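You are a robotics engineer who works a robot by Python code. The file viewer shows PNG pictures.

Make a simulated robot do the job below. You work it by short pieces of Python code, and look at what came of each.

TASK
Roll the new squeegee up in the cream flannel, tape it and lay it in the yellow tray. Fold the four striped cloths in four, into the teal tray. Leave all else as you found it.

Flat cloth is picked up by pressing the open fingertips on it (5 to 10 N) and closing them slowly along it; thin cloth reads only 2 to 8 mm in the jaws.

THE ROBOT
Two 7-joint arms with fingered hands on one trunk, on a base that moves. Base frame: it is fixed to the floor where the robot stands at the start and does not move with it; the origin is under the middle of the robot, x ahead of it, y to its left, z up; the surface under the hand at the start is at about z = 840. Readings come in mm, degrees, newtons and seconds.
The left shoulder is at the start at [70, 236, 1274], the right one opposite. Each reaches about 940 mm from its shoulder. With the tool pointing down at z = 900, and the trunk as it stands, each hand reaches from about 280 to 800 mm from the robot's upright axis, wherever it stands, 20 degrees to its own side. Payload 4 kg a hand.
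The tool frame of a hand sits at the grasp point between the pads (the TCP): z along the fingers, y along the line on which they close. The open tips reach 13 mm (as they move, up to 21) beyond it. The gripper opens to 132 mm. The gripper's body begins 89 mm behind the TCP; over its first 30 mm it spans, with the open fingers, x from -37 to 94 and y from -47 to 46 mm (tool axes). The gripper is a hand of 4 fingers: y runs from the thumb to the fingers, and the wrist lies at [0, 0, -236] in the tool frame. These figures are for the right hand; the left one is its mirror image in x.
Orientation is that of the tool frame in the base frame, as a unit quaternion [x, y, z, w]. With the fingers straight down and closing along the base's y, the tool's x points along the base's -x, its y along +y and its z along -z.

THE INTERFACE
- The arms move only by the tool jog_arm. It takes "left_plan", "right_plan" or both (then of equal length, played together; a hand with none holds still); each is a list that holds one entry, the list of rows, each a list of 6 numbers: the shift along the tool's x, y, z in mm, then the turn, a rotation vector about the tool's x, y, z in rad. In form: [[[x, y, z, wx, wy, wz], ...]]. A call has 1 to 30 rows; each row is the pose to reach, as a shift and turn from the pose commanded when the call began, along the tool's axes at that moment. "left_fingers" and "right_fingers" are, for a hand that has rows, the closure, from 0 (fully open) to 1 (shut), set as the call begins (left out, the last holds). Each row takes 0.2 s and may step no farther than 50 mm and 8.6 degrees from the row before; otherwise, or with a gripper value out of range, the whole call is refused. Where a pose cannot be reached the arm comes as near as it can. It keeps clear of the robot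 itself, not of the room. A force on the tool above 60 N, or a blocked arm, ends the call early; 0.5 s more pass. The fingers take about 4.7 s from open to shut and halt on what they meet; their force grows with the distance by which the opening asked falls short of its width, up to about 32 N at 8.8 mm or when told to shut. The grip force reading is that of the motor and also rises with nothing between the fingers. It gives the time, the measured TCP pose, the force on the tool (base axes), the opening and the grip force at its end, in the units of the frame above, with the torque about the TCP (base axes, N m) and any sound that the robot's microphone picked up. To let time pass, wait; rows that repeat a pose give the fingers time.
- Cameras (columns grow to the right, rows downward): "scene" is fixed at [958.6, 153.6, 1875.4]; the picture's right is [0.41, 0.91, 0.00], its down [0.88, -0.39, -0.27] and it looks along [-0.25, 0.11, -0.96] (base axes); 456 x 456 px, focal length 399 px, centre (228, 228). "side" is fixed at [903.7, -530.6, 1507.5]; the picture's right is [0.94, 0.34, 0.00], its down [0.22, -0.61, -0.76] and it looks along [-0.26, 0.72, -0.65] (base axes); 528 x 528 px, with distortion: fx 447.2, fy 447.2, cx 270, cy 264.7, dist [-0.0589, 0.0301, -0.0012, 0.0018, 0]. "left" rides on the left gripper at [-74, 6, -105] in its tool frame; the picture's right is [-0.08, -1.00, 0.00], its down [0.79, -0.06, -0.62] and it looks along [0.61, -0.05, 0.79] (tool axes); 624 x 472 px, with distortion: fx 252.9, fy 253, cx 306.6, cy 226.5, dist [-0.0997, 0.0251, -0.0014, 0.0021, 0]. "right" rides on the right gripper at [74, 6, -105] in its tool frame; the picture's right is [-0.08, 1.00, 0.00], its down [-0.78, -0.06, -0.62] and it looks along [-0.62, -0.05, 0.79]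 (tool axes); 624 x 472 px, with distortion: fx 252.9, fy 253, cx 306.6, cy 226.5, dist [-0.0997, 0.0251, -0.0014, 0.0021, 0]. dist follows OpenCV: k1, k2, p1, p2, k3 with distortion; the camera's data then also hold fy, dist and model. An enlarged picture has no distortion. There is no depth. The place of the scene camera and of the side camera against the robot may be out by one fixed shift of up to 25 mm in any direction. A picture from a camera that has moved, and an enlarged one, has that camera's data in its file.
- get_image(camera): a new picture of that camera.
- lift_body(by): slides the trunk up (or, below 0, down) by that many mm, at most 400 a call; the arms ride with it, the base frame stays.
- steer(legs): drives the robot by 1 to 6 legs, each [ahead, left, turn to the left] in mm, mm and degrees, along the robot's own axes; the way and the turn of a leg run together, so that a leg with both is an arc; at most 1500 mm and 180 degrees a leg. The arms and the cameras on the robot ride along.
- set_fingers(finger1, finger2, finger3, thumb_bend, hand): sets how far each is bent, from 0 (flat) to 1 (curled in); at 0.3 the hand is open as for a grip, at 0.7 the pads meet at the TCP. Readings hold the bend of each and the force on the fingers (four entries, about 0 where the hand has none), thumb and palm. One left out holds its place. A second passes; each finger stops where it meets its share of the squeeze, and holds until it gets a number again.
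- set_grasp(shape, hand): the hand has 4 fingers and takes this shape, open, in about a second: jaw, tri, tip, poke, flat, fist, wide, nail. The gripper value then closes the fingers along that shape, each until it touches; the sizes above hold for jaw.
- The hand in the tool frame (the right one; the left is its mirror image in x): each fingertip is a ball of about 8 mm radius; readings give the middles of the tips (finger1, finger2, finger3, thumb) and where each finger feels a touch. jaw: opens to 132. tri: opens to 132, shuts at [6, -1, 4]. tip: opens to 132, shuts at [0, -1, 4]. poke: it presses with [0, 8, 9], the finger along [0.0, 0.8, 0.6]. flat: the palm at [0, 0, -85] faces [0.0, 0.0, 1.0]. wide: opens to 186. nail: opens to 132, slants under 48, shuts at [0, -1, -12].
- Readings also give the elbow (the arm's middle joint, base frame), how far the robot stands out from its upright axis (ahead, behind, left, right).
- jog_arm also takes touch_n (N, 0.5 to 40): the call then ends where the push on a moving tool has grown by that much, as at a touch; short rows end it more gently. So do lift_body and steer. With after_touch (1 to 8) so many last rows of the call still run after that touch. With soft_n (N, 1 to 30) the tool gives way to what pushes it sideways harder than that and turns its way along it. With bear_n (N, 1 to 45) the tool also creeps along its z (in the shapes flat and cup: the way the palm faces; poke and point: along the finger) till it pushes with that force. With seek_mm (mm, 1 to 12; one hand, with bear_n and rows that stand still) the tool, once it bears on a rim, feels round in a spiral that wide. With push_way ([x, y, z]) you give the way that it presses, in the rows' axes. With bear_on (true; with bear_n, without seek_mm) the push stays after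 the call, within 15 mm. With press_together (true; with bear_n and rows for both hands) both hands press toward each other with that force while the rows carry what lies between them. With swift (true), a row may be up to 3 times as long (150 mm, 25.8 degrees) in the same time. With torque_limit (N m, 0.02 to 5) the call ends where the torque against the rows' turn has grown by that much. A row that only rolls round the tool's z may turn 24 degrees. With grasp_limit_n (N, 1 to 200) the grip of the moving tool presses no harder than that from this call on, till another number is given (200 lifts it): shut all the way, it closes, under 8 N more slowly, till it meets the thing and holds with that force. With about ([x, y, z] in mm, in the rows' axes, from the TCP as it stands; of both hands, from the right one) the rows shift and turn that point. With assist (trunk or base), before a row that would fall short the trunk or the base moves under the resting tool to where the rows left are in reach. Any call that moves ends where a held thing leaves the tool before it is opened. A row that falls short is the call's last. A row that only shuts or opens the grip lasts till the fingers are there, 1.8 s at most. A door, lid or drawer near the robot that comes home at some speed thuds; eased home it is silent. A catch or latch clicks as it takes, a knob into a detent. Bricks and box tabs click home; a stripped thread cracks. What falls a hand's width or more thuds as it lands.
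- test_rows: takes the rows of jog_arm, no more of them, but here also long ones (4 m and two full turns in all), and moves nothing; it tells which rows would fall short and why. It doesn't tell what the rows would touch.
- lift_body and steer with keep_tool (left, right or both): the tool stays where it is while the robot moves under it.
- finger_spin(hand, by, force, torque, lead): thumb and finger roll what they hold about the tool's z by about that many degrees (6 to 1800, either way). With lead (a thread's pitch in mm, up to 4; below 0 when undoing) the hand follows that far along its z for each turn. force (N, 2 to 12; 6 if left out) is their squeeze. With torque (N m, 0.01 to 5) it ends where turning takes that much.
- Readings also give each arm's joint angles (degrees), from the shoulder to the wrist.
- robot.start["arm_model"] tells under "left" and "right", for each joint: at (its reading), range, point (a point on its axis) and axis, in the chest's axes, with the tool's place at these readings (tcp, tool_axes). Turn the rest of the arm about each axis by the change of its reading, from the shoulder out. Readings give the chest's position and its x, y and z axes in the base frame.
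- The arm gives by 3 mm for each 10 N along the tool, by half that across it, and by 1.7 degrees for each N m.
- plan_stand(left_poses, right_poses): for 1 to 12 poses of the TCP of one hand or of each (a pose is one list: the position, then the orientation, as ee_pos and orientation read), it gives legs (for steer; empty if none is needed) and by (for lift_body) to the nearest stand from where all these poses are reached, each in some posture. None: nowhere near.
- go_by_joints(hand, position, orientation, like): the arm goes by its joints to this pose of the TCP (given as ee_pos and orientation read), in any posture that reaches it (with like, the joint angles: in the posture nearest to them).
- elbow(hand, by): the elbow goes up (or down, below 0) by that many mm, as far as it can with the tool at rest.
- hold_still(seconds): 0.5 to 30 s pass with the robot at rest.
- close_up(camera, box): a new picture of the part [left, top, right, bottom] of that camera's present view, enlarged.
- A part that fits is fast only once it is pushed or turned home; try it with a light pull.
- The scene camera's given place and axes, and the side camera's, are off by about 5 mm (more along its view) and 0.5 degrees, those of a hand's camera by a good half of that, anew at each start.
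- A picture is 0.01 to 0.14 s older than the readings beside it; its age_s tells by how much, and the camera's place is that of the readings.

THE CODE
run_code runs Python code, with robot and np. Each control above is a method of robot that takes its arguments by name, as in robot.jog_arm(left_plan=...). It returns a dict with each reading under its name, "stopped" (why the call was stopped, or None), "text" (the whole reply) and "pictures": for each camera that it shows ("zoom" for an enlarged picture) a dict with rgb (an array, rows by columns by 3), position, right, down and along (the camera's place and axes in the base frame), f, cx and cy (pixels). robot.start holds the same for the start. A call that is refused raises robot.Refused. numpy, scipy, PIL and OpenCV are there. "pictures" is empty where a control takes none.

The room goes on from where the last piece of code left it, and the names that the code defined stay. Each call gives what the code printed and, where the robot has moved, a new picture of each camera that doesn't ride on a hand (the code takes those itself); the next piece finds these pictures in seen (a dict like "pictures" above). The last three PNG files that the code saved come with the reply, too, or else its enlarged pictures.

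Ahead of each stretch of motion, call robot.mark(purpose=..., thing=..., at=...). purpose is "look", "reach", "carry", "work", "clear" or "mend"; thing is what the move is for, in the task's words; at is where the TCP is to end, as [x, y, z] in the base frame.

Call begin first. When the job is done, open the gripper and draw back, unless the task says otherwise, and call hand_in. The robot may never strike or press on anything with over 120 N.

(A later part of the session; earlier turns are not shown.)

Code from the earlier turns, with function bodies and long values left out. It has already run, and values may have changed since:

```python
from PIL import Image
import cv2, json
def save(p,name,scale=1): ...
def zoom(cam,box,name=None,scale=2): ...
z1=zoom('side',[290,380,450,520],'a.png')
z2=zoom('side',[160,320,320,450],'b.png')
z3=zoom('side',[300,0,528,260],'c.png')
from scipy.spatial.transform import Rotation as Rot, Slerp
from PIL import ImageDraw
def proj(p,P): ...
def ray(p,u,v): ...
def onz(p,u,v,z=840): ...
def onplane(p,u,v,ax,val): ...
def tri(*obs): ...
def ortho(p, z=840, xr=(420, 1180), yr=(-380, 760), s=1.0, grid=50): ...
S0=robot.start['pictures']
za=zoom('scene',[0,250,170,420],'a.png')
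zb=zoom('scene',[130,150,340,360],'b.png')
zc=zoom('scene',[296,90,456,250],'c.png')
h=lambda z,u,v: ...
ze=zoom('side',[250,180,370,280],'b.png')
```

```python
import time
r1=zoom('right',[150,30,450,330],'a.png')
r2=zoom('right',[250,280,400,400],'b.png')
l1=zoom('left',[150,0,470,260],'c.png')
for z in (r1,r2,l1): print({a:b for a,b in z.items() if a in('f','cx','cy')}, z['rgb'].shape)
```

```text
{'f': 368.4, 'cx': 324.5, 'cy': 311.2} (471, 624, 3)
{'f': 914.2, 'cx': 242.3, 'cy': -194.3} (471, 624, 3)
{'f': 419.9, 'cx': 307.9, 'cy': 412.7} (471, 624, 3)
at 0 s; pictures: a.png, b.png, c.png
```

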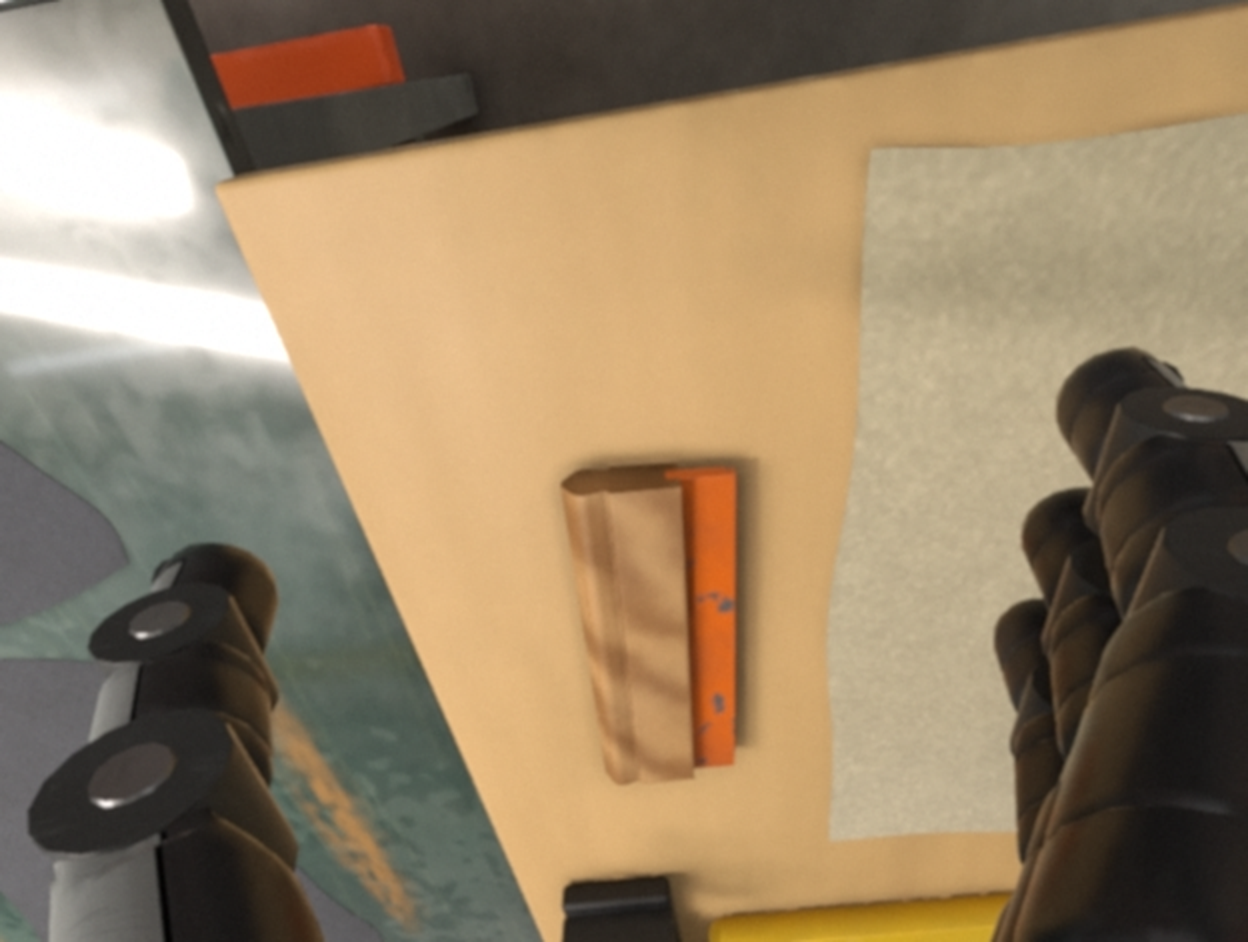

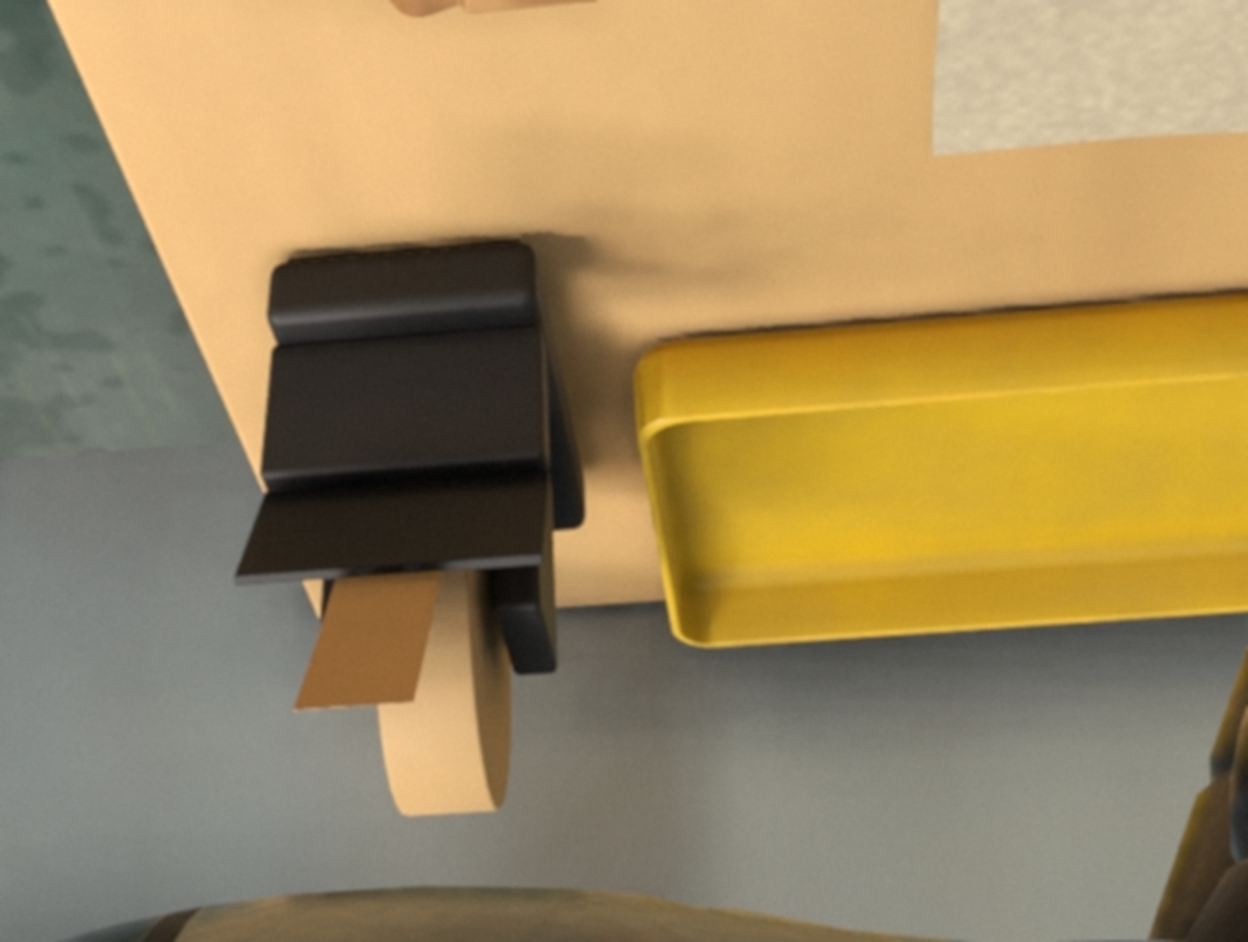

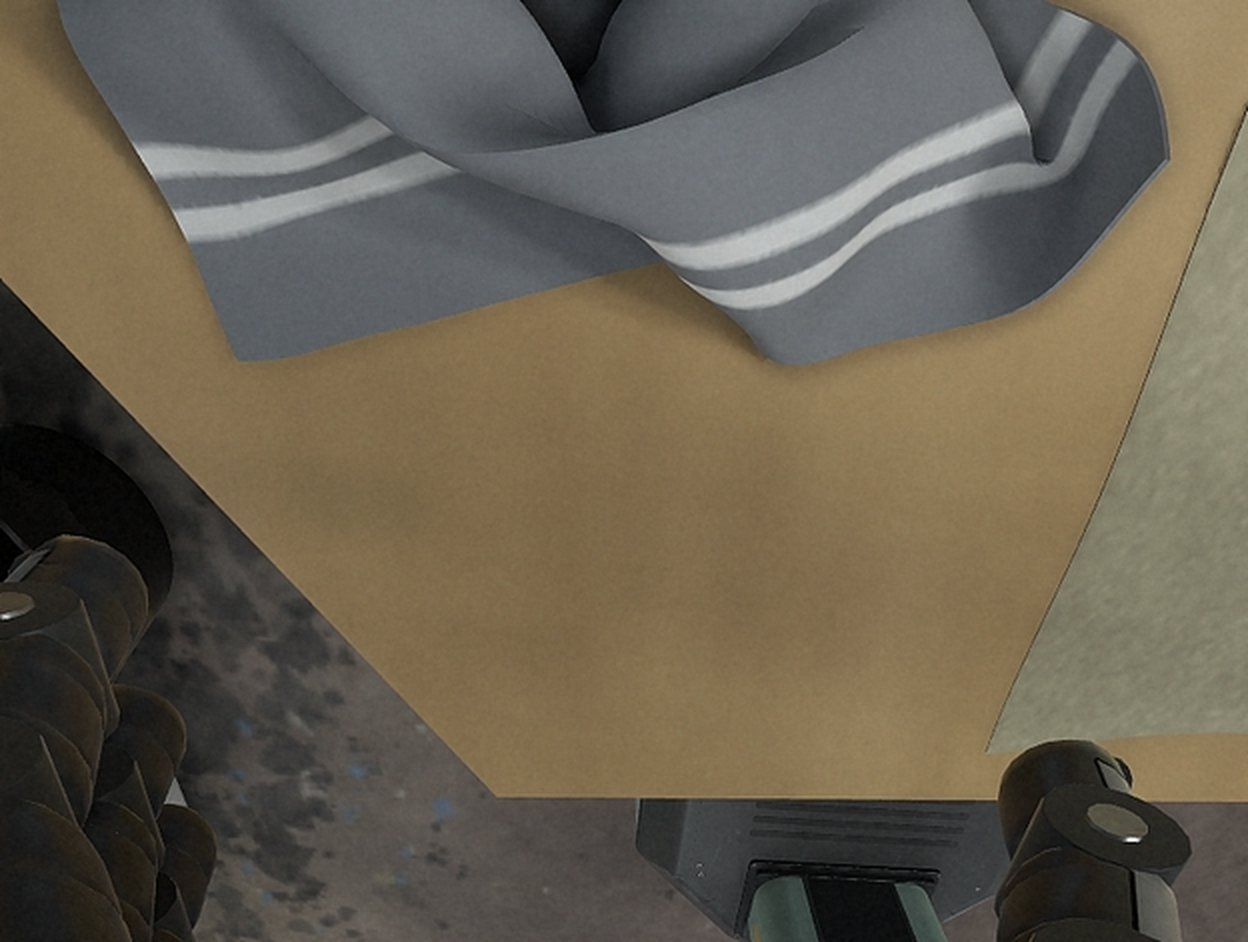

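```python
s1=zoom('scene',[0,100,200,300],'a.png')
s2=zoom('side',[80,190,340,450],'b.png')
s3=zoom('scene',[160,110,300,250],'c.png')
```

```text
at 0 s; pictures: a.png, b.png, c.png
```

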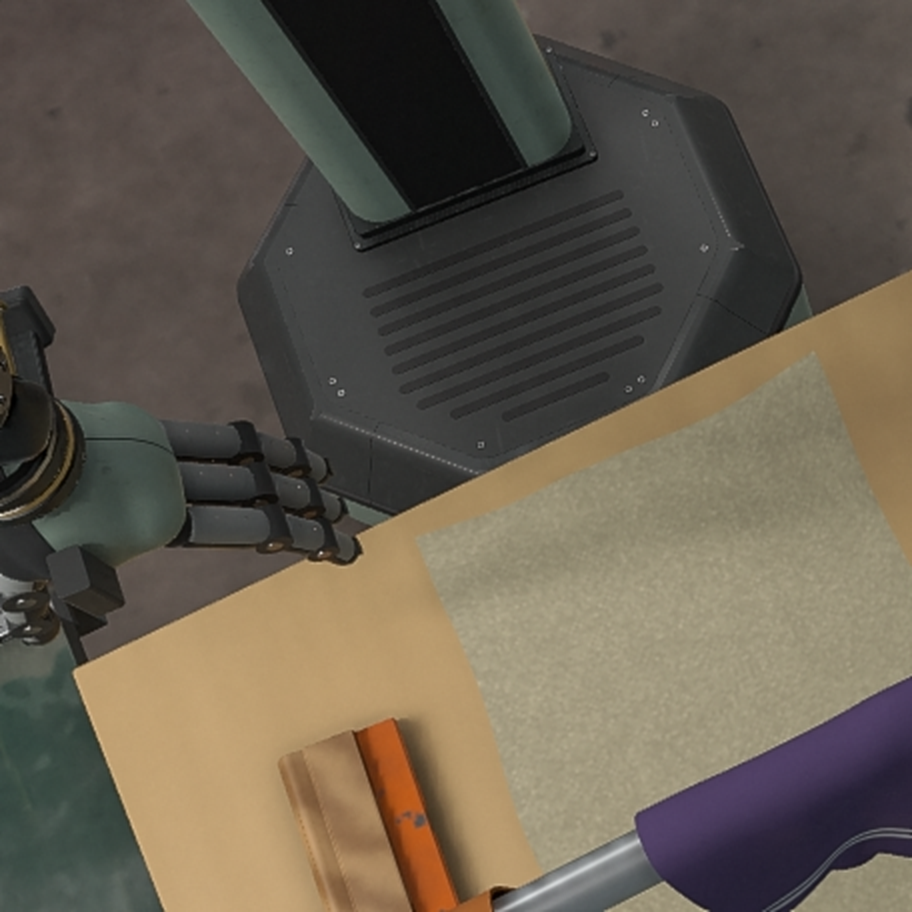

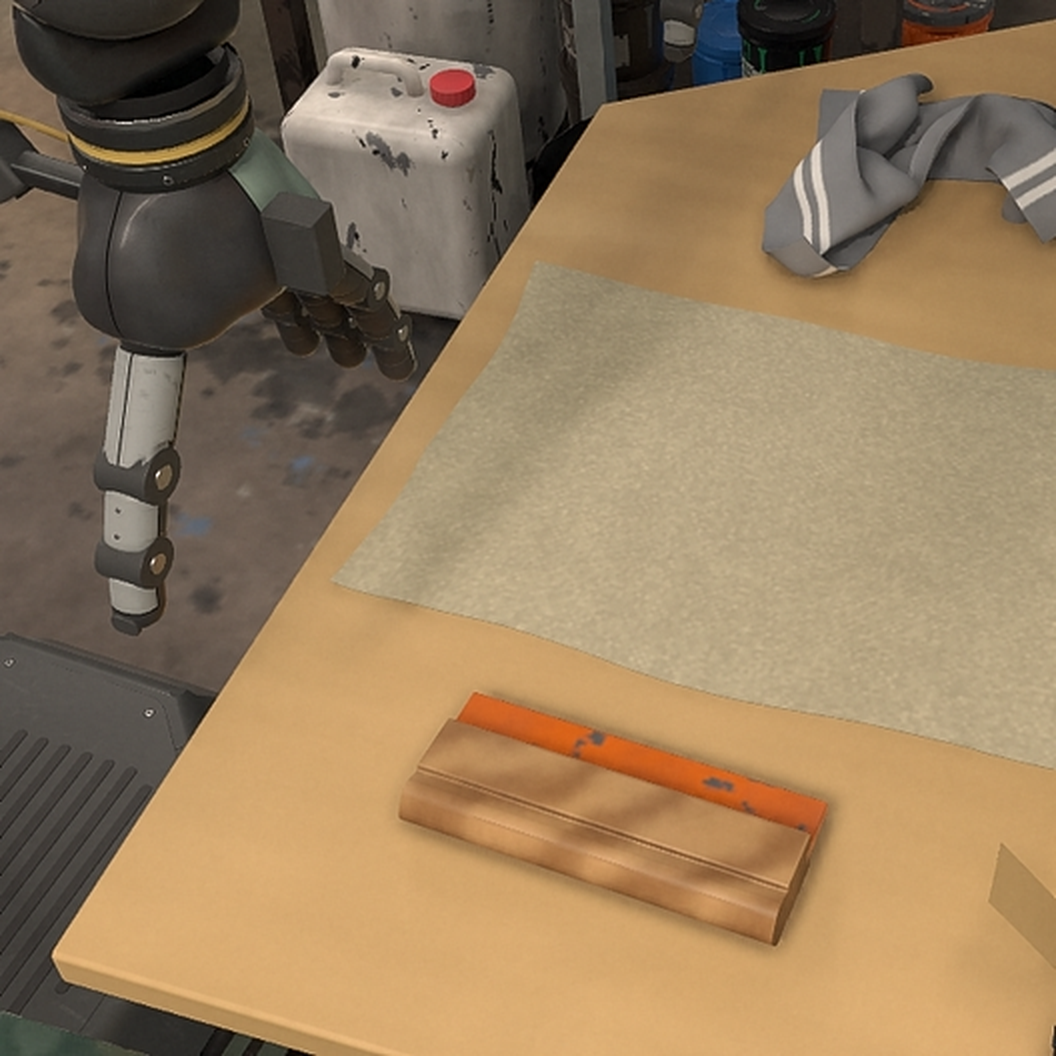

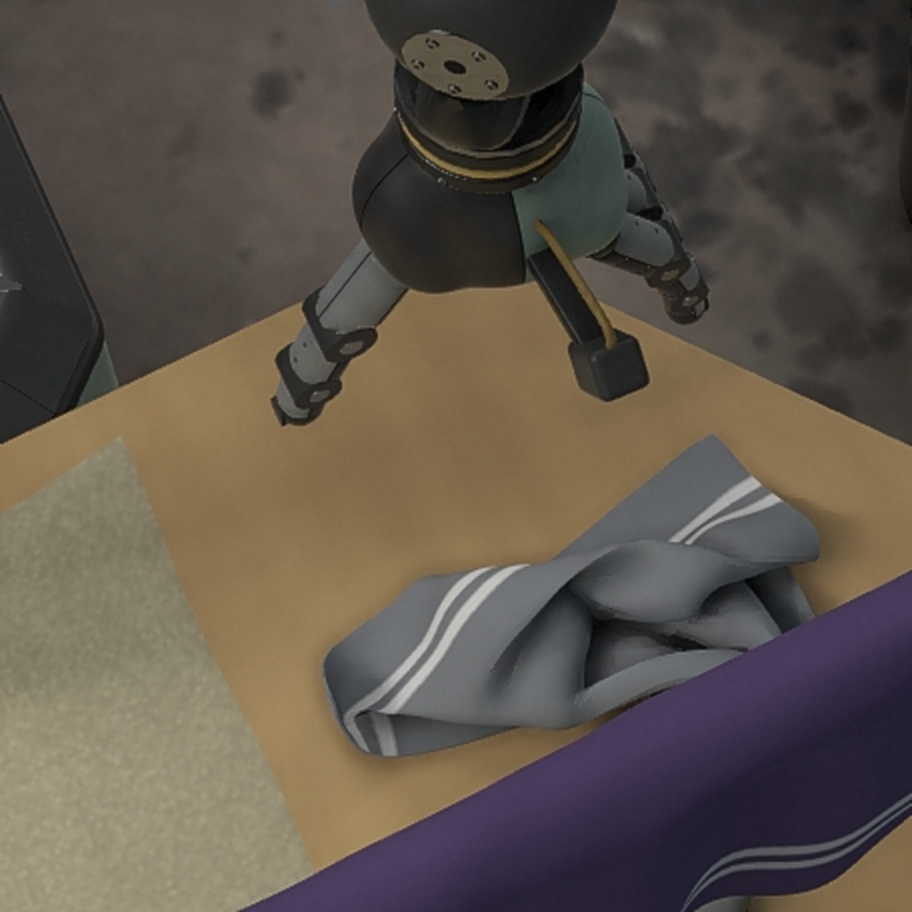

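```python
from scipy.optimize import least_squares
pts={
 'tabNR':[('scene',s1,75,671),('side',s2,52,955),('right',r1,217,183)],
 'tabNL':[('side',s2,603,103),('left',l1,496,796)],
 'flNR':[('scene',s1,416,537),('side',s2,332,580),('right',r1,871,149)],
 'flNL':[('scene',s3,120,436),('side',s2,535,262),('left',l1,986,752)],
 'flFR':[('scene',za,767,492),('side',z1,336,70),('right',r2,933,156)],
 'flFL':[('scene',zb,463,623),('side',ze,985,1012)],
 'greyA':[('scene',s3,713,434),('side',ze,284,367),('left',l1,238,360)],
 'greyB':[('scene',s3,324,666),('side',ze,149,719),('left',l1,1169,160)],
 'tapeTipP':[('scene',za,408,613),('side',z1,238,187),('right',r2,414,701)],
 'tapeTipM':[('scene',za,353,641),('side',z1,218,283),('right',r2,295,709)],
 'tapeRootP':[('scene',za,492,701),('side',z1,406,372)],
 'tapeRootM':[('scene',za,441,728),('side',z1,391,469)],
 'plateP':[('scene',za,519,648),('side',z1,374,234),('right',r2,542,562)],
 'plateM':[('scene',za,365,729),('side',z1,322,517),('right',r2,236,580)],
 'bladeN':[('scene',za,464,40),('side',z2,238,375),('right',r1,736,474)],
 'bladeF':[('side',z2,815,555),('right',r1,734,764)],
 'woodN':[('scene',za,416,55),('side',z2,198,417),('right',r1,681,487)],
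 'woodF':[('side',z2,785,605),('right',r1,693,777)],
}
names=list(pts); cams=['scene','side','right','left']
def corr(p,c):
    q=dict(p); Rm=Rot.from_rotvec(c[3:6]).as_matrix()
    q['position']=np.array(p['position'])+c[:3]
    for k in('right','down','along'): q[k]=Rm@np.array(p[k])
    return q
X0=np.array([tri(*[(p,u/2,v/2) for c,p,u,v in pts[n]])[0] for n in names])
def res(x):
    C={c:x[6*i:6*i+6] for i,c in enumerate(cams)}; sh=x[24:27]; zt=x[27]; X=x[28:].reshape(-1,3); r=[]
    for n,P in zip(names,X):
        for c,p,u,v in pts[n]:
            q=corr(p,C[c]); uv=proj(q,P); d=np.linalg.norm(P-q['position'])
            r+=list((uv-np.array([u/2,v/2]))*d/p['f']/0.8)
        if n.startswith('tab'): r.append((P[2]-zt)/0.7)
        if n.startswith('fl') or n=='greyA': r.append((P[2]-zt-2)/1.5)
    for c in('scene','side'): r+=list((C[c][:3]-sh)/4)+list(C[c][3:]/0.006)
    for c in('right','left'): r+=list(C[c][:3]/3)+list(C[c][3:]/0.006)
    r+=list(sh/14); r.append((zt-840)/4)
    return np.array(r)
sol=least_squares(res,np.r_[np.zeros(27),840,X0.ravel()]); x=sol.x
CAL={c:x[6*i:6*i+6].copy() for i,c in enumerate(cams)}
for c in cams: print(c,CAL[c][:3].round(1),np.degrees(CAL[c][3:]).round(2))
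print('table',x[27],'cost',sol.cost)
for n,P in zip(names,x[28:].reshape(-1,3)): print(n,P.round(1))
for z in (200,250,300,350): print(z,[onz(corr(s1,CAL['scene']),u/2,v/2,z).round() for u,v in[(315,415),(738,248),(480,474),(700,97)]])
```

```text
scene [16.8  5.7  9.2] [0.21 0.92 0.33]
side [17.7 10.4 13. ] [-0.06  0.35  0.26]
right [7.6 2.4 1.3] [ 0.42 -0.13  0.37]
left [-8.4 -2.8 -3. ] [ 0.21 -0.46 -1.85]
table 842.1947630429044 cost 227.48038816759964
tabNR [ 504.7 -259.6  842. ]
tabNL [460.6 389.5 842.3]
flNR [510.5 -47.6 846.6]
flNL [488.4 220.9 839.7]
flFR [874.8 -32.7 845.5]
flFL [859.3 231.8 845.3]
greyA [594.4 449.8 844.5]
greyB [637.9 248.  871.9]
tapeTipP [ 871.1 -158.9  969.3]
tapeTipM [ 872.6 -182.7  969.4]
tapeRootP [ 913.5 -156.4  914.6]
tapeRootM [ 915.1 -179.8  913.7]
plateP [ 899.4 -134.2  930.2]
plateM [ 903.8 -203.8  929.6]
bladeN [614.3 -91.6 857.8]
bladeF [785.1 -92.5 857.6]
woodN [ 614.4 -113.3  865.7]
woodF [ 784.3 -114.7  865.9]
200 [array([  57., -229.,  200.]), array([ 56., 222., 200.]), array([183., -99., 200.]), array([-124.,  249.,  200.])]
250 [array([  84., -218.,  250.]), array([ 83., 221., 250.]), array([206., -91., 250.]), array([-91., 247., 250.])]
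300 [array([ 111., -206.,  300.]), array([111., 219., 300.]), array([230., -84., 300.]), array([-59., 244., 300.])]
350 [array([ 138., -195.,  350.]), array([138., 217., 350.]), array([253., -76., 350.]), array([-26., 241., 350.])]
at 0 s; pictures: none, as the robot has not moved
```

```python
sol=least_squares(res,np.r_[np.zeros(27),840,X0.ravel()],loss='cauchy',f_scale=2); x=sol.x
CAL={c:x[6*i:6*i+6].copy() for i,c in enumerate(cams)}
for c in cams: print(c,CAL[c][:3].round(1),np.degrees(CAL[c][3:]).round(2))
print('table',x[27],'cost',sol.cost)
for n,P in zip(names,x[28:].reshape(-1,3)):
    print(n,P.round(1),[(c,(proj(corr(p,CAL[c]),P)*2-[u,v]).round(0).tolist()) for c,p,u,v in pts[n]])
```

```text
scene [ 1.4 10.5  8.9] [-0.19  0.34  0.05]
side [5.  7.8 9.6] [-0.1   0.12 -0.09]
right [ 1.2  1.2 -1.7] [0.53 0.02 0.08]
left [-1.4 -1.6  2.1] [-0.15  0.07 -0.5 ]
table 838.7416937497497 cost 29.109453432538047
tabNR [ 497.  -260.5  838.4] [('scene', [-1.0, -1.0]), ('side', [-0.0, -0.0]), ('right', [0.0, 1.0])]
tabNL [457.5 386.3 838.8] [('side', [-0.0, 0.0]), ('left', [-0.0, -0.0])]
flNR [503.8 -48.2 842.2] [('scene', [1.0, 1.0]), ('side', [-1.0, 0.0]), ('right', [0.0, -0.0])]
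flNL [488.6 215.4 839.8] [('scene', [-0.0, 0.0]), ('side', [0.0, -1.0]), ('left', [0.0, 0.0])]
flFR [868.2 -35.5 841.7] [('scene', [-0.0, 2.0]), ('side', [-1.0, -0.0]), ('right', [1.0, -1.0])]
flFL [854.1 229.9 841. ] [('scene', [0.0, -0.0]), ('side', [0.0, 1.0])]
greyA [593.3 450.5 840.1] [('scene', [-1.0, -1.0]), ('side', [0.0, -0.0]), ('left', [-0.0, -1.0])]
greyB [648.6 244.7 869.7] [('scene', [1.0, 44.0]), ('side', [88.0, 0.0]), ('left', [0.0, 1.0])]
tapeTipP [ 862.7 -161.7  965.7] [('scene', [0.0, -1.0]), ('side', [1.0, 1.0]), ('right', [-1.0, 1.0])]
tapeTipM [ 864.2 -185.5  965.8] [('scene', [0.0, 0.0]), ('side', [-0.0, -0.0]), ('right', [-1.0, 0.0])]
tapeRootP [ 905.7 -159.6  911.3] [('scene', [-0.0, -0.0]), ('side', [1.0, 0.0])]
tapeRootM [ 907.1 -183.1  910.7] [('scene', [-0.0, -0.0]), ('side', [0.0, 0.0])]
plateP [ 891.6 -137.2  926.5] [('scene', [0.0, 0.0]), ('side', [-0.0, -1.0]), ('right', [-1.0, -0.0])]
plateM [ 895.5 -206.9  926. ] [('scene', [0.0, 0.0]), ('side', [0.0, -1.0]), ('right', [-1.0, -1.0])]
bladeN [607.4 -93.  853.8] [('scene', [-0.0, -0.0]), ('side', [1.0, -1.0]), ('right', [-1.0, -0.0])]
bladeF [777.8 -94.9 854.1] [('side', [-1.0, 1.0]), ('right', [0.0, 0.0])]
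woodN [ 607.3 -114.7  861.7] [('scene', [-0.0, -1.0]), ('side', [1.0, 0.0]), ('right', [-0.0, -0.0])]
woodF [ 776.9 -117.1  862.4] [('side', [-1.0, 1.0]), ('right', [1.0, 0.0])]
at 0 s; pictures: none, as the robot has not moved
```

```python
pts['greyB']=[('scene',s3,372,712),('side',ze,245,692)]
sol=least_squares(res,np.r_[np.zeros(27),840,X0.ravel()],loss='cauchy',f_scale=2); x=sol.x
CAL={c:x[6*i:6*i+6].copy() for i,c in enumerate(cams)}
for c in cams: print(c,CAL[c][:3].round(1),np.degrees(CAL[c][3:]).round(2))
print('table',x[27],'cost',sol.cost)
PT=dict(zip(names,x[28:].reshape(-1,3)))
for n,P in PT.items(): print(n,P.round(1))
ST=dict(robot.start)
def Rof(h,s=None): return Rot.from_quat((s or ST)[h+'_orientation']).as_matrix()
def Pof(h,s=None): return np.array((s or ST)[h+'_ee_pos'],float)
HC={h:np.r_[Rof(h).T@CAL[h][:3],Rof(h).T@CAL[h][3:]] for h in('left','right')}
def fix(cam,p):
    if cam in('scene','side'): return corr(p,CAL[cam])
    Rm=Rof(cam); return corr(p,np.r_[Rm@HC[cam][:3],Rm@HC[cam][3:]])
def img(cam,name=None,scale=1.6):
    p=fix(cam,robot.get_image(camera=cam)['pictures'][cam])
    if name: save(p,name,scale)
    return p
def zoom(cam,box,name=None,scale=2):
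    z=fix(cam,robot.close_up(camera=cam,box=[int(b) for b in box])['pictures']['zoom'])
    if name: save(z,name,scale)
    return z
BASEP={c:fix(c,S0[c]) for c in('scene','side')}
def zat(cam,P,half,name=None,scale=2):
    p=BASEP[cam] if cam in BASEP else img(cam)
    uv=proj(p,P); d=np.linalg.norm(np.array(P)-p['position']); r=half*p['f']/d
    H,W=p['rgb'].shape[:2]; r=min(r,H/2)
    u=np.clip(uv[0],r,W-r); v=np.clip(uv[1],r,H-r)
    return zoom(cam,[u-r,v-r,u+r,v+r],name,scale)
# ---- arm model
AM=robot.start['arm_model']
def fk(h,q,s=None):
    m=AM[h]; Rm=np.eye(3); t=np.zeros(3); P=[]
    for i in range(7):
        a=np.array(m['axis'][i]);a=a/np.linalg.norm(a); p=np.array(m['point'][i])
        P.append(Rm@p+t)
        Ri=Rot.from_rotvec(a*np.radians(q[i]-m['at'][i])).as_matrix()
        t=Rm@(p-Ri@p)+t; Rm=Rm@Ri
    return Rm@np.array(m['tcp'])+t, Rm@np.array(m['tool_axes']).T, np.array(P)
def ik(h,P,Rd,chest,q0,w=0.02,qref=None):
    m=AM[h]; lo=np.array(m['range'])[:,0]+2; hi=np.array(m['range'])[:,1]-2
    qref=np.array(q0) if qref is None else np.array(qref)
    def f(q):
        p,R_,_=fk(h,q); return np.r_[p+chest-P, 300*Rot.from_matrix(R_@Rd.T).as_rotvec(), w*(q-qref)]
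    r=least_squares(f,np.clip(q0,lo+.1,hi-.1),bounds=(lo,hi),max_nfev=80)
    return r.x,np.linalg.norm(r.fun[:6]),fk(h,r.x)[2]+chest
def ori(z,y):
    z=np.array(z,float);z/=np.linalg.norm(z); y=np.array(y,float); y=y-z*(y@z); y/=np.linalg.norm(y)
    return np.stack([np.cross(y,z),y,z],1)
def od(yaw,pitch=0,side=0):
    # yaw: heading of tool y (thumb->fingers), deg from +x; pitch: z leans to +x; side: z leans to +y
    R0=ori([0,0,-1],[np.cos(np.radians(yaw)),np.sin(np.radians(yaw)),0])
    return Rot.from_rotvec([0,-np.radians(pitch),0]).as_matrix()@Rot.from_rotvec([np.radians(side),0,0]).as_matrix()@R0
ch=np.array(ST['chest position'])
for h_ in('left','right'):
    for yaw in(0,45,90,135,180,-135,-90,-45):
        best=None
        for j7 in(-120,0,120):
            q0=np.array(ST[h_+'_joint angles']);q0[6]=j7
            q,e,Pj=ik(h_,np.array([640,80+(120 if h_=='left' else -120),860]),od(yaw),ch+[150,0,0],q0)
            if best is None or e<best[1]: best=(q,e,Pj)
        print(h_,yaw,best[0].round(),round(best[1],1),best[2][3].round())
```

```text
scene [-0.2  9.7  8.8] [-0.17  0.29  0.04]
side [3.9 7.6 9.3] [-0.08  0.1  -0.11]
right [ 1.   0.9 -1.6] [0.53 0.02 0.06]
left [-1.1 -1.3  1.9] [-0.23  0.17 -0.34]
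table 838.9830772576174 cost 16.052719256214097
tabNR [ 496.7 -260.7  838.6]
tabNL [457.4 385.8 839.1]
flNR [503.6 -48.5 842.5]
flNL [488.6 214.9 840. ]
flFR [867.6 -35.9 842. ]
flFL [853.6 229.4 841.3]
greyA [593.1 450.  840.4]
greyB [656.1 261.6 868.1]
tapeTipP [ 862.  -162.   965.9]
tapeTipM [ 863.5 -185.9  966. ]
tapeRootP [ 905.  -159.9  911.5]
tapeRootM [ 906.5 -183.4  910.9]
plateP [ 890.9 -137.5  926.7]
plateM [ 894.8 -207.2  926.2]
bladeN [607.  -93.3 854. ]
bladeF [777.3 -95.3 854.4]
woodN [ 607. -115.  862.]
woodF [ 776.3 -117.5  862.7]
left 0 [  97.   37. -120.  105.  -64.   -1.  157.] 0.0 [ 515.  421. 1297.]
left 45 [ 103.   34. -128.  106.  -58.    2. -156.] 0.0 [ 519.  408. 1323.]
left 90 [  99.   36. -123.  106.  -62.    0. -112.] 0.0 [ 516.  416. 1307.]
left 135 [ 105.   32. -132.  107.  -55.    3.  -64.] 0.0 [ 521.  400. 1335.]
left 180 [ 101.   34. -126.  106.  -59.    2.  -21.] 0.0 [ 518.  411. 1317.]
left -135 [  98.   36. -121.  105.  -63.   -0.   22.] 0.0 [ 516.  419. 1302.]
left -90 [ 104.   33. -130.  106.  -56.    3.   70.] 0.0 [ 520.  404. 1329.]
left -45 [ 100.   35. -124.  106.  -61.    1.  113.] 0.0 [ 517.  414. 1312.]
right 0 [  91.   14. -111.   95.  -70.   -0.  170.] 0.0 [ 564. -293. 1272.]
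right 45 [  98.   11. -121.   96.  -60.    5.  129.] 0.0 [ 564. -277. 1309.]
right 90 [ 102.    9. -127.   97.  -54.    8.   87.] 0.0 [ 563. -263. 1332.]
right 135 [  96.   13. -117.   96.  -64.    3.   38.] 0.0 [ 565. -284. 1296.]
right 180 [ 100.   11. -123.   97.  -58.    6.   -5.] 0.0 [ 564. -273. 1317.]
right -135 [ 104.    8. -129.   98.  -52.    9.  -47.] 0.0 [ 562. -258. 1340.]
right -90 [  97.   12. -119.   96.  -62.    4.  -97.] 0.0 [ 565. -281. 1302.]
right -45 [ 101.   10. -125.   97.  -56.    7. -139.] 0.0 [ 564. -268. 1324.]
at 0 s; pictures: none, as the robot has not moved
```

```python
from scipy.interpolate import PchipInterpolator, CubicSpline
LOG=[]
def upd(r,show=True,hands=('left','right')):
    global ST
    ST.update({k:v for k,v in r.items() if k not in('pictures',)})
    LOG.append({k:v for k,v in r.items() if k not in('pictures',)})
    if show: status(r,hands)
    return r
def status(r=None,hands=('left','right')):
    r=r or ST
    print('t',r.get('time'),'stopped:',r.get('stopped'),'|',[l for l in r['text'].split('\n') if ':' not in l or not (l.startswith('left_') or l.startswith('right_') or l.split(':')[0] in('time','trunk travel left (down, up)','robot x, y, heading','stands out','chest position','chest axes'))])
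    for h in hands:
        Rm=Rof(h)
        print(' ',h[0].upper(),Pof(h).round(1).tolist(),'z',Rm[:,2].round(2).tolist(),'y',Rm[:,1].round(2).tolist(),'F',ST[h+'_contact_force'],'w',ST[h+'_gripper_width'],'g',ST[h+'_finger_force'],'ff',ST[h+'_finger forces'],'q',np.round(ST[h+'_joint angles']).astype(int).tolist(),'el',ST[h+'_elbow'])
def tips(h):
    return Pof(h)+np.array(ST[h+'_fingertips'])@Rof(h).T
def curve(h,wps,ts=None):
    Ps=[Pof(h)];Rs=[Rof(h)]
    for w in wps:
        P,Rm=w if isinstance(w,tuple) else (w,None)
        Ps.append(np.array(P,float)); Rs.append(Rs[-1] if Rm is None else Rm)
    return np.array(Ps),Rot.from_matrix(np.array(Rs))
def mkrows(spec,step=35,astep=7,ease=True,n=None):
    C={h:curve(h,w) for h,w in spec.items()}
    K=len(next(iter(C.values()))[0]); seg=np.zeros(K-1)
    for P,Rs in C.values():
        d=np.linalg.norm(np.diff(P,axis=0),axis=1)/step; a=np.degrees((Rs[1:]*Rs[:-1].inv()).magnitude())/astep
        seg=np.maximum(seg,np.maximum(d,a))
    seg=np.maximum(seg,1e-3); T=np.r_[0,np.cumsum(seg)]
    N=n or max(1,int(np.ceil(T[-1]+(1.5 if ease and T[-1]>1 else 0))))
    while True:
        if ease and N>=3:
            w=np.ones(N); w[0]=0.5; w[-1]=0.3
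            if N>=5: w[1]=0.9; w[-2]=0.7
        else: w=np.ones(N)
        t=np.minimum(np.cumsum(w)/w.sum()*T[-1],T[-1]); out={}; ok=True
        for h,(P,Rs) in C.items():
            Pi=PchipInterpolator(T,P)(t); Ri=Slerp(T,Rs)(t); out[h]=(Pi,Ri)
            dP=np.linalg.norm(np.diff(np.vstack([P[0],Pi]),axis=0),axis=1).max()
            Ra=Rot.concatenate([Rs[0],Ri]); dA=np.degrees((Ra[1:]*Ra[:-1].inv()).magnitude()).max()
            if dP>48 or dA>8.3: ok=False
        if ok: return out
        N+=1
def rel(h,Pi,Ri):
    R0=Rof(h);P0=Pof(h)
    return np.hstack([(Pi-P0)@R0,(Rot.from_matrix(R0).inv()*Ri).as_rotvec()]).round(5).tolist()
def move(L=None,R=None,lf=None,rf=None,step=35,astep=7,ease=True,n=None,hold=0,test=False,show=True,**kw):
    spec={h:w for h,w in(('left',L),('right',R)) if w is not None}
    out=mkrows(spec,step,astep,ease,n); N=len(next(iter(out.values()))[0])
    idx=list(range(N))+[N-1]*hold
    nch=int(np.ceil(len(idx)/30)); chunks=np.array_split(np.array(idx),nch)
    if test:
        sub=np.array(idx)[np.unique(np.linspace(0,len(idx)-1,min(30,len(idx))).round().astype(int))]
        r=robot.test_rows(**{h+'_plan':[rel(h,P[sub],Rs[sub])] for h,(P,Rs) in out.items()}); print('rows',N,r['text']); return r
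    for i,c in enumerate(chunks):
        a={h+'_plan':[rel(h,P[c],Rs[c])] for h,(P,Rs) in out.items()}
        if lf is not None and i==0: a['left_fingers']=float(lf)
        if rf is not None and i==0: a['right_fingers']=float(rf)
        r=upd(robot.jog_arm(**a,**kw),show and (i==nch-1),tuple(spec))
        if r['stopped']:
            if i<nch-1: status(r,tuple(spec))
            break
    return r
def still(hands,n=1,lf=None,rf=None,show=True,**kw):
    a={h+'_plan':[[[0]*6]*n] for h in hands}
    if lf is not None: a['left_fingers']=float(lf)
    if rf is not None: a['right_fingers']=float(rf)
    return upd(robot.jog_arm(**a,**kw),show,tuple(hands))
op=lambda w: float(np.clip(1-w/132,0,1))
B=('left','right')
Z3=fix('side',z3);ZA=fix('scene',za);ZB=fix('scene',zb);ZC=fix('scene',zc)
hh=lambda z,u,v:(z,u/2,v/2)
a=tri(hh(ZA,585,262),hh(Z3,487,42))[0]; print('orange +y top',a)
print('purple -y top',tri(hh(ZB,45,575),hh(Z3,487,24)))
zt=a[2]
print('purple +y top',onz(*hh(ZB,820,185),zt-3),'pink -y top',onz(*hh(ZC,315,483),zt-3))
p=onz(*hh(Z3,405,304),zt); print('orange -y top',p)
print('orange -y bottoms',onplane(*hh(Z3,266,1013),1,p[1]),onplane(*hh(Z3,341,987),1,p[1]))
print('orange +y bottoms',onplane(*hh(ZA,775,291),1,a[1]),onplane(*hh(ZA,759,342),1,a[1]))
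print('rail end',onz(*hh(Z3,380,425),zt-13))
ortho(fix('side',s2),z=841,xr=(460,900),yr=(-280,260),s=2).save('a.png')
for dz in(0,-100):
  for h_,P,Rd in[('right',[1010,50,880],od(180,15)),('right',[1010,50,880],od(180,30)),('right',[850,0,855],od(180)),('right',[500,0,855],od(180)),('left',[500,180,855],od(180)),('right',[868,-174,957],od(180,38))]:
    q0=np.array(ST[h_+'_joint angles']);q0[6]=0
    q,e,Pj=ik(h_,np.array(P),Rd,ch+[160,60,dz],q0); print(dz,h_,P,q.round(),round(e,1),Pj[3].round(),Pj[5].round())
```

```text
orange +y top [ 858.1   55.3 1416.9]
purple -y top (array([ 854.3,   94.9, 1414.6]), [1.4, 1.4])
purple +y top [ 838.92413091  339.51951756 1413.9       ] pink -y top [ 834.37841047  388.46279399 1413.9       ]
orange -y top [ 873.26515176 -185.19497022 1416.9       ]
orange -y bottoms [ 867.09020082 -185.19497022 1254.64631608] [ 883.24932398 -185.19497022 1266.57315715]
orange +y bottoms [ 840.69753271   55.3        1190.692148  ] [ 862.7438545    55.3        1251.32538633]
rail end [ 874.73235381 -209.29434614 1403.9       ]
0 right [1010, 50, 880] [  84.  -16. -145.   15.  -41.   33.  -30.] 67.8 [ 556.  -65. 1217.] [ 872.   18. 1108.]
0 right [1010, 50, 880] [  81.  -17. -145.   13.  -38.   21.  -29.] 26.9 [ 549.  -55. 1200.] [ 863.   36. 1084.]
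0 right [850, 0, 855] [  89.  -12. -145.   31.  -53.   44.  -32.] 0.1 [ 567.  -88. 1246.] [ 850.   -0. 1091.]
0 right [500, 0, 855] [  98.   14. -121.  125.  -61.   -9.   16.] 0.0 [ 572. -234. 1308.] [ 500.   -0. 1091.]
0 left [500, 180, 855] [  97.   26. -122.  130.  -64.  -13.    9.] 0.0 [ 553.  426. 1297.] [ 500.  180. 1091.]
0 right [868, -174, 957] [ 111.   34. -135.   96.  -36.  -19.  -32.] 0.0 [ 518. -352. 1361.] [ 723. -174. 1143.]
-100 right [1010, 50, 880] [  94.  -16. -145.   18.  -47.   39.  -31.] 58.6 [ 560.  -63. 1171.] [ 882.   22. 1101.]
-100 right [1010, 50, 880] [  91.  -18. -145.   15.  -44.   28.  -30.] 14.1 [ 555.  -50. 1155.] [ 877.   42. 1083.]
-100 right [850, 0, 855] [ 104.   -8. -145.   46.  -52.   48.  -26.] 0.0 [ 567. -108. 1236.] [ 850.   -0. 1091.]
-100 right [500, 0, 855] [ 111.   18. -113.  133.  -65.    5.   22.] 0.0 [ 551. -253. 1285.] [ 500.   -0. 1091.]
-100 left [500, 180, 855] [ 111.   29. -114.  138.  -68.    2.   15.] 0.0 [ 531.  440. 1275.] [ 500.  180. 1091.]
-100 right [868, -174, 957] [ 120.   37. -129.   99.  -47.  -12.  -30.] 0.0 [ 492. -364. 1305.] [ 723. -174. 1143.]
at 0 s; pictures: a.png
```

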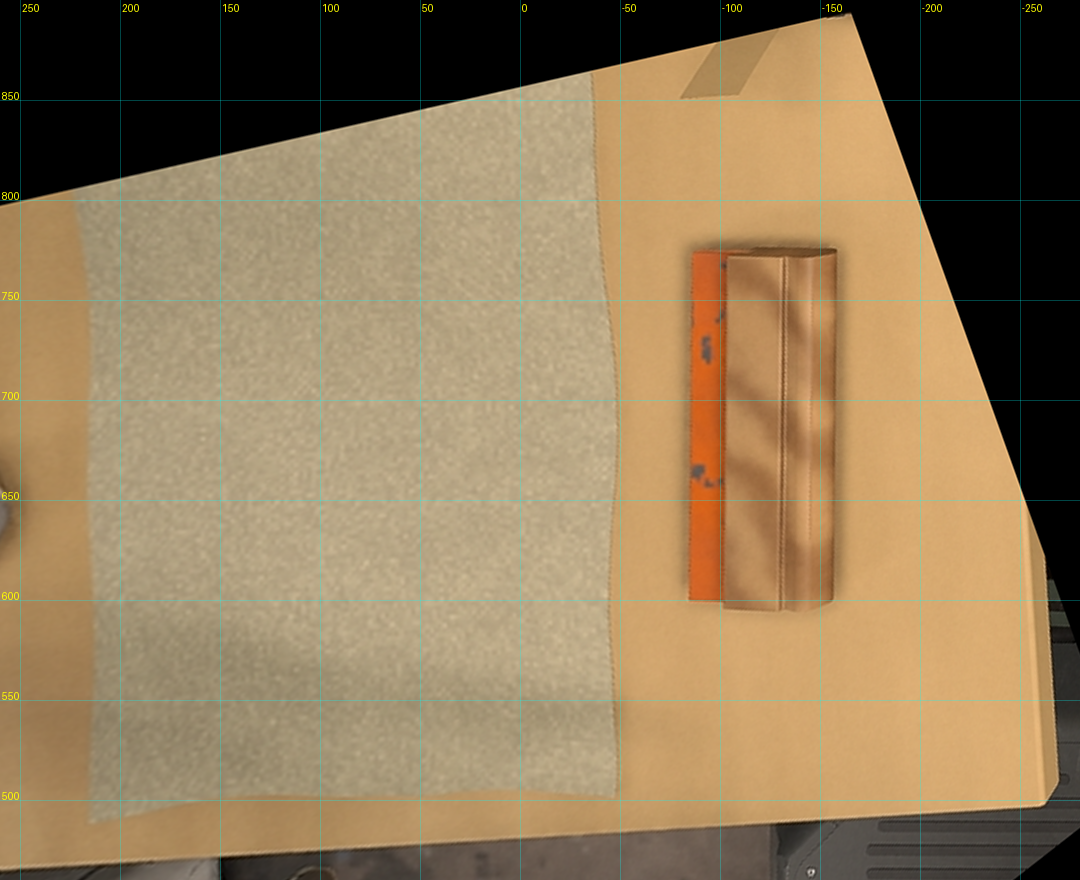

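```python
t0=time.time()
robot.mark(purpose='reach',thing='the new squeegee',at=[692,-130,862])
upd(robot.steer(legs=[[165,50,0]])); print(ST['robot x, y, heading'],ST['chest position'],ST['stands out'])
move(R=[([692,-130,905],od(89.3))],rf=op(104),step=30)
print(ST['right_fingertips'],time.time()-t0)
p=img('right','a.png')
ortho(p,z=856,xr=(560,860),yr=(-260,20),s=3,grid=20).save('b.png')
print(tips('right').round(1))
```

```text
t 2.2 stopped: None | []
  L [726.7, 400.2, 978.3] z [0.0, -0.01, -1.0] y [-0.0, 1.0, -0.01] F [0.1, -0.2, -0.2] w 131.9 g 0.1 ff [0.1, 0.0, 0.1, 0.0, 0.0, 0.0] q [114, 48, -124, 91, -73, 16, -139] el [469.2, 522.1, 1361.1]
  R [704.3, -77.0, 1013.9] z [-0.0, -0.01, -1.0] y [0.01, 1.0, -0.01] F [0.0, 0.3, -0.1] w 131.9 g 0.0 ff [0.0, 0.1, 0.0, 0.0, 0.0, 0.1] q [116, 23, -118, 98, -70, 21, 73] el [531.2, -297.9, 1404.8]
[156.6, 45.4, -0.2] [164.5, 50.0, 1273.5] [660.0, 290.0, 560.0, 420.0]
t 4.6 stopped: None | ["right joints allow a turn about the tool's z of: [110.0, -250.0]"]
  R [690.9, -130.6, 906.6] z [0.0, 0.0, -1.0] y [0.01, 1.0, 0.0] F [-0.1, 0.0, 0.1] w 101.3 g 0.0 ff [0.1, 0.0, 0.0, 0.2, 0.1, 0.1] q [106, 30, -124, 100, -62, 10, 69] el [534.1, -337.0, 1347.0]
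[[23.4, 59.3, 5.9], [0.0, 59.0, 6.0], [-23.0, 58.8, 6.3], [0.5, -62.2, 3.3]] 4.198021650314331
[[ 668.3  -71.   900.7]
 [ 691.7  -71.6  900.6]
 [ 714.7  -72.1  900.3]
 [ 689.5 -192.8  903.3]]
at 5 s; pictures: scene, side, a.png, b.png
```

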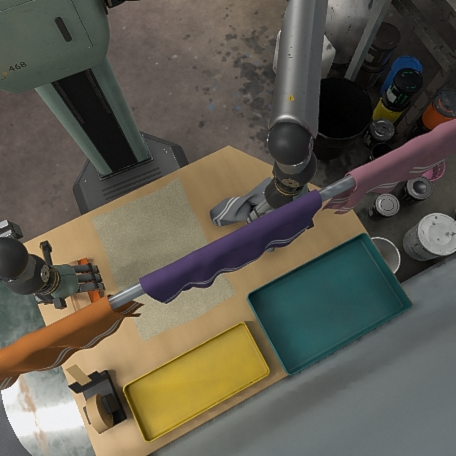

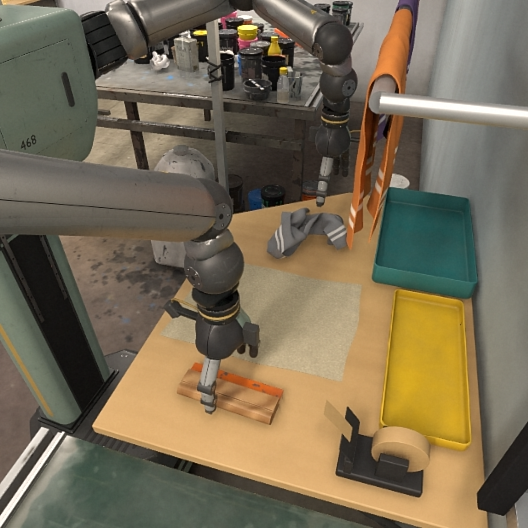

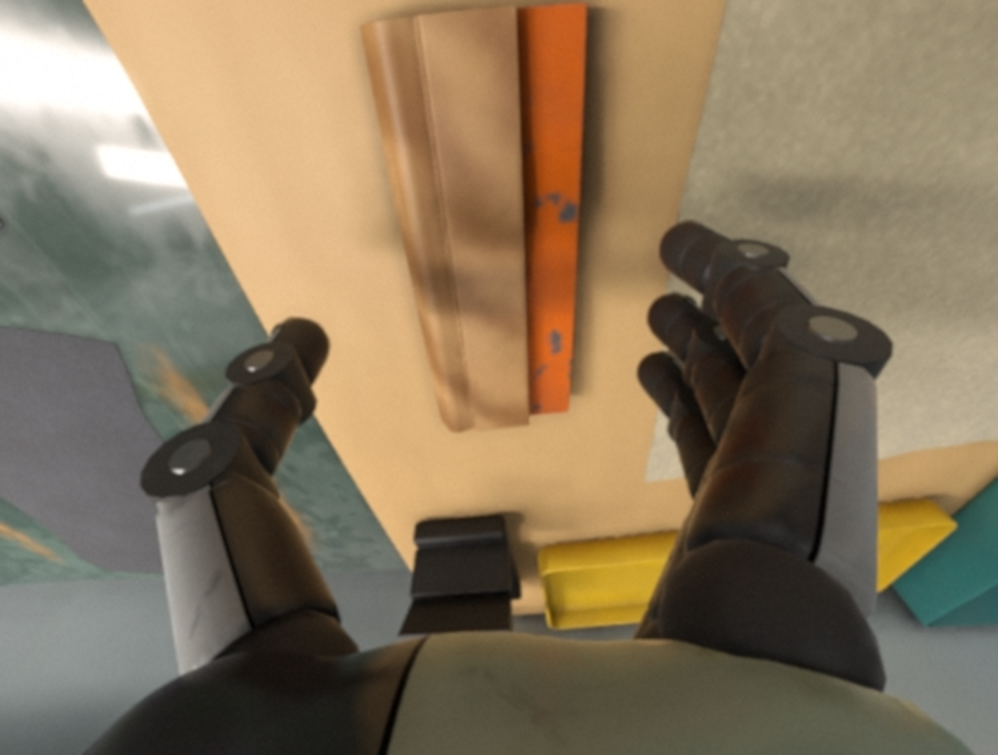

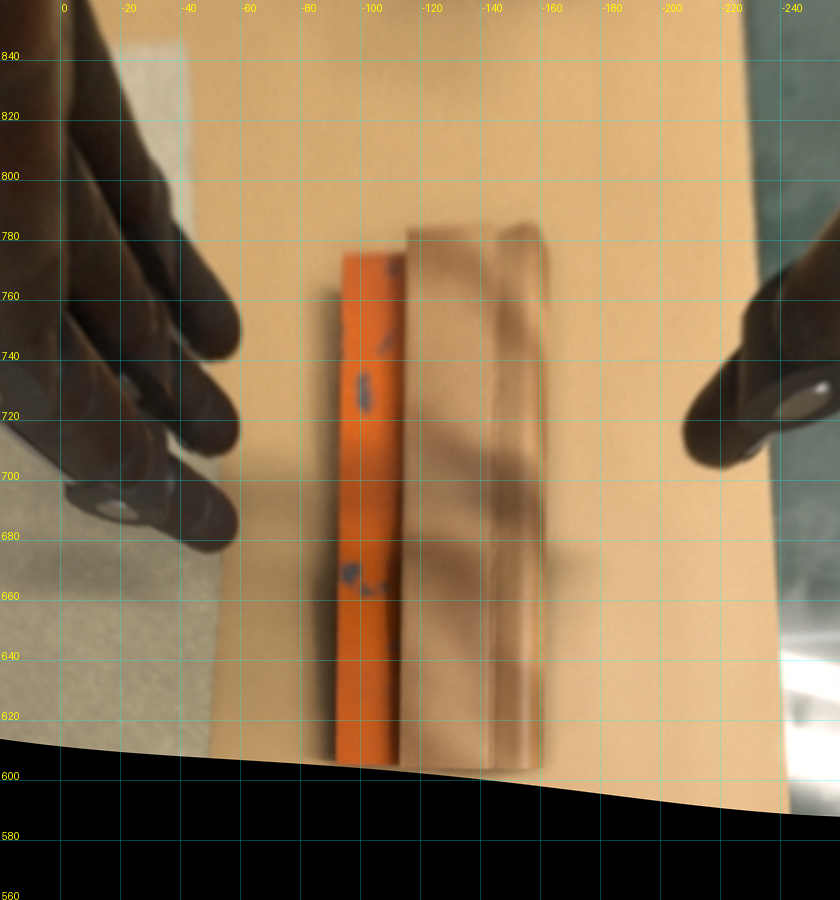

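```python
move(R=[([691,-125.7,868],od(89.3))],rf=op(92),step=20)
move(R=[([691,-125.7,856],od(89.3))],step=5,touch_n=4,ease=False)
print(tips('right').round(1))
still(['right'],n=5,rf=op(50),grasp_limit_n=16)
print(tips('right').round(1))
zat('side',[691,-127,860],110,'a.png'); img('right','b.png')
```

```text
t 5.9 stopped: None | ["right joints allow a turn about the tool's z of: [110.0, -250.0]"]
  R [690.9, -125.6, 867.4] z [-0.0, -0.0, -1.0] y [0.01, 1.0, -0.0] F [-0.2, 0.1, 0.1] w 89.1 g 0.0 ff [0.0, 0.1, 0.0, 0.1, 0.0, 0.0] q [102, 28, -125, 97, -60, 6, 69] el [543.0, -328.0, 1321.9]
t 7.0 stopped: None | ["right joints allow a turn about the tool's z of: [110.0, -250.0]"]
  R [690.7, -125.5, 856.2] z [-0.0, -0.0, -1.0] y [0.01, 1.0, -0.0] F [-0.2, 0.3, -0.1] w 90.1 g 0.0 ff [0.0, 0.0, 0.0, 0.0, 0.1, 0.0] q [100, 28, -125, 97, -59, 6, 68] el [545.0, -326.8, 1314.0]
[[ 667.9  -70.6  851.2]
 [ 691.5  -71.   852. ]
 [ 713.9  -71.3  851.2]
 [ 689.3 -180.1  852.6]]
t 9.1 stopped: None | ["right joints allow a turn about the tool's z of: [110.0, -250.0]"]
  R [690.5, -126.1, 856.2] z [0.0, 0.0, -1.0] y [0.01, 1.0, 0.0] F [-0.2, 0.2, 0.2] w 63.1 g 16.2 ff [5.4, 5.5, 5.4, 0.0, 15.9, 0.1] q [100, 28, -125, 97, -58, 6, 68] el [544.0, -329.1, 1314.0]
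[[ 667.9  -89.   852.1]
 [ 690.5  -88.4  850.9]
 [ 714.   -88.9  851.1]
 [ 690.2 -169.   852.1]]
at 9 s; pictures: scene, side, a.png, b.png
```

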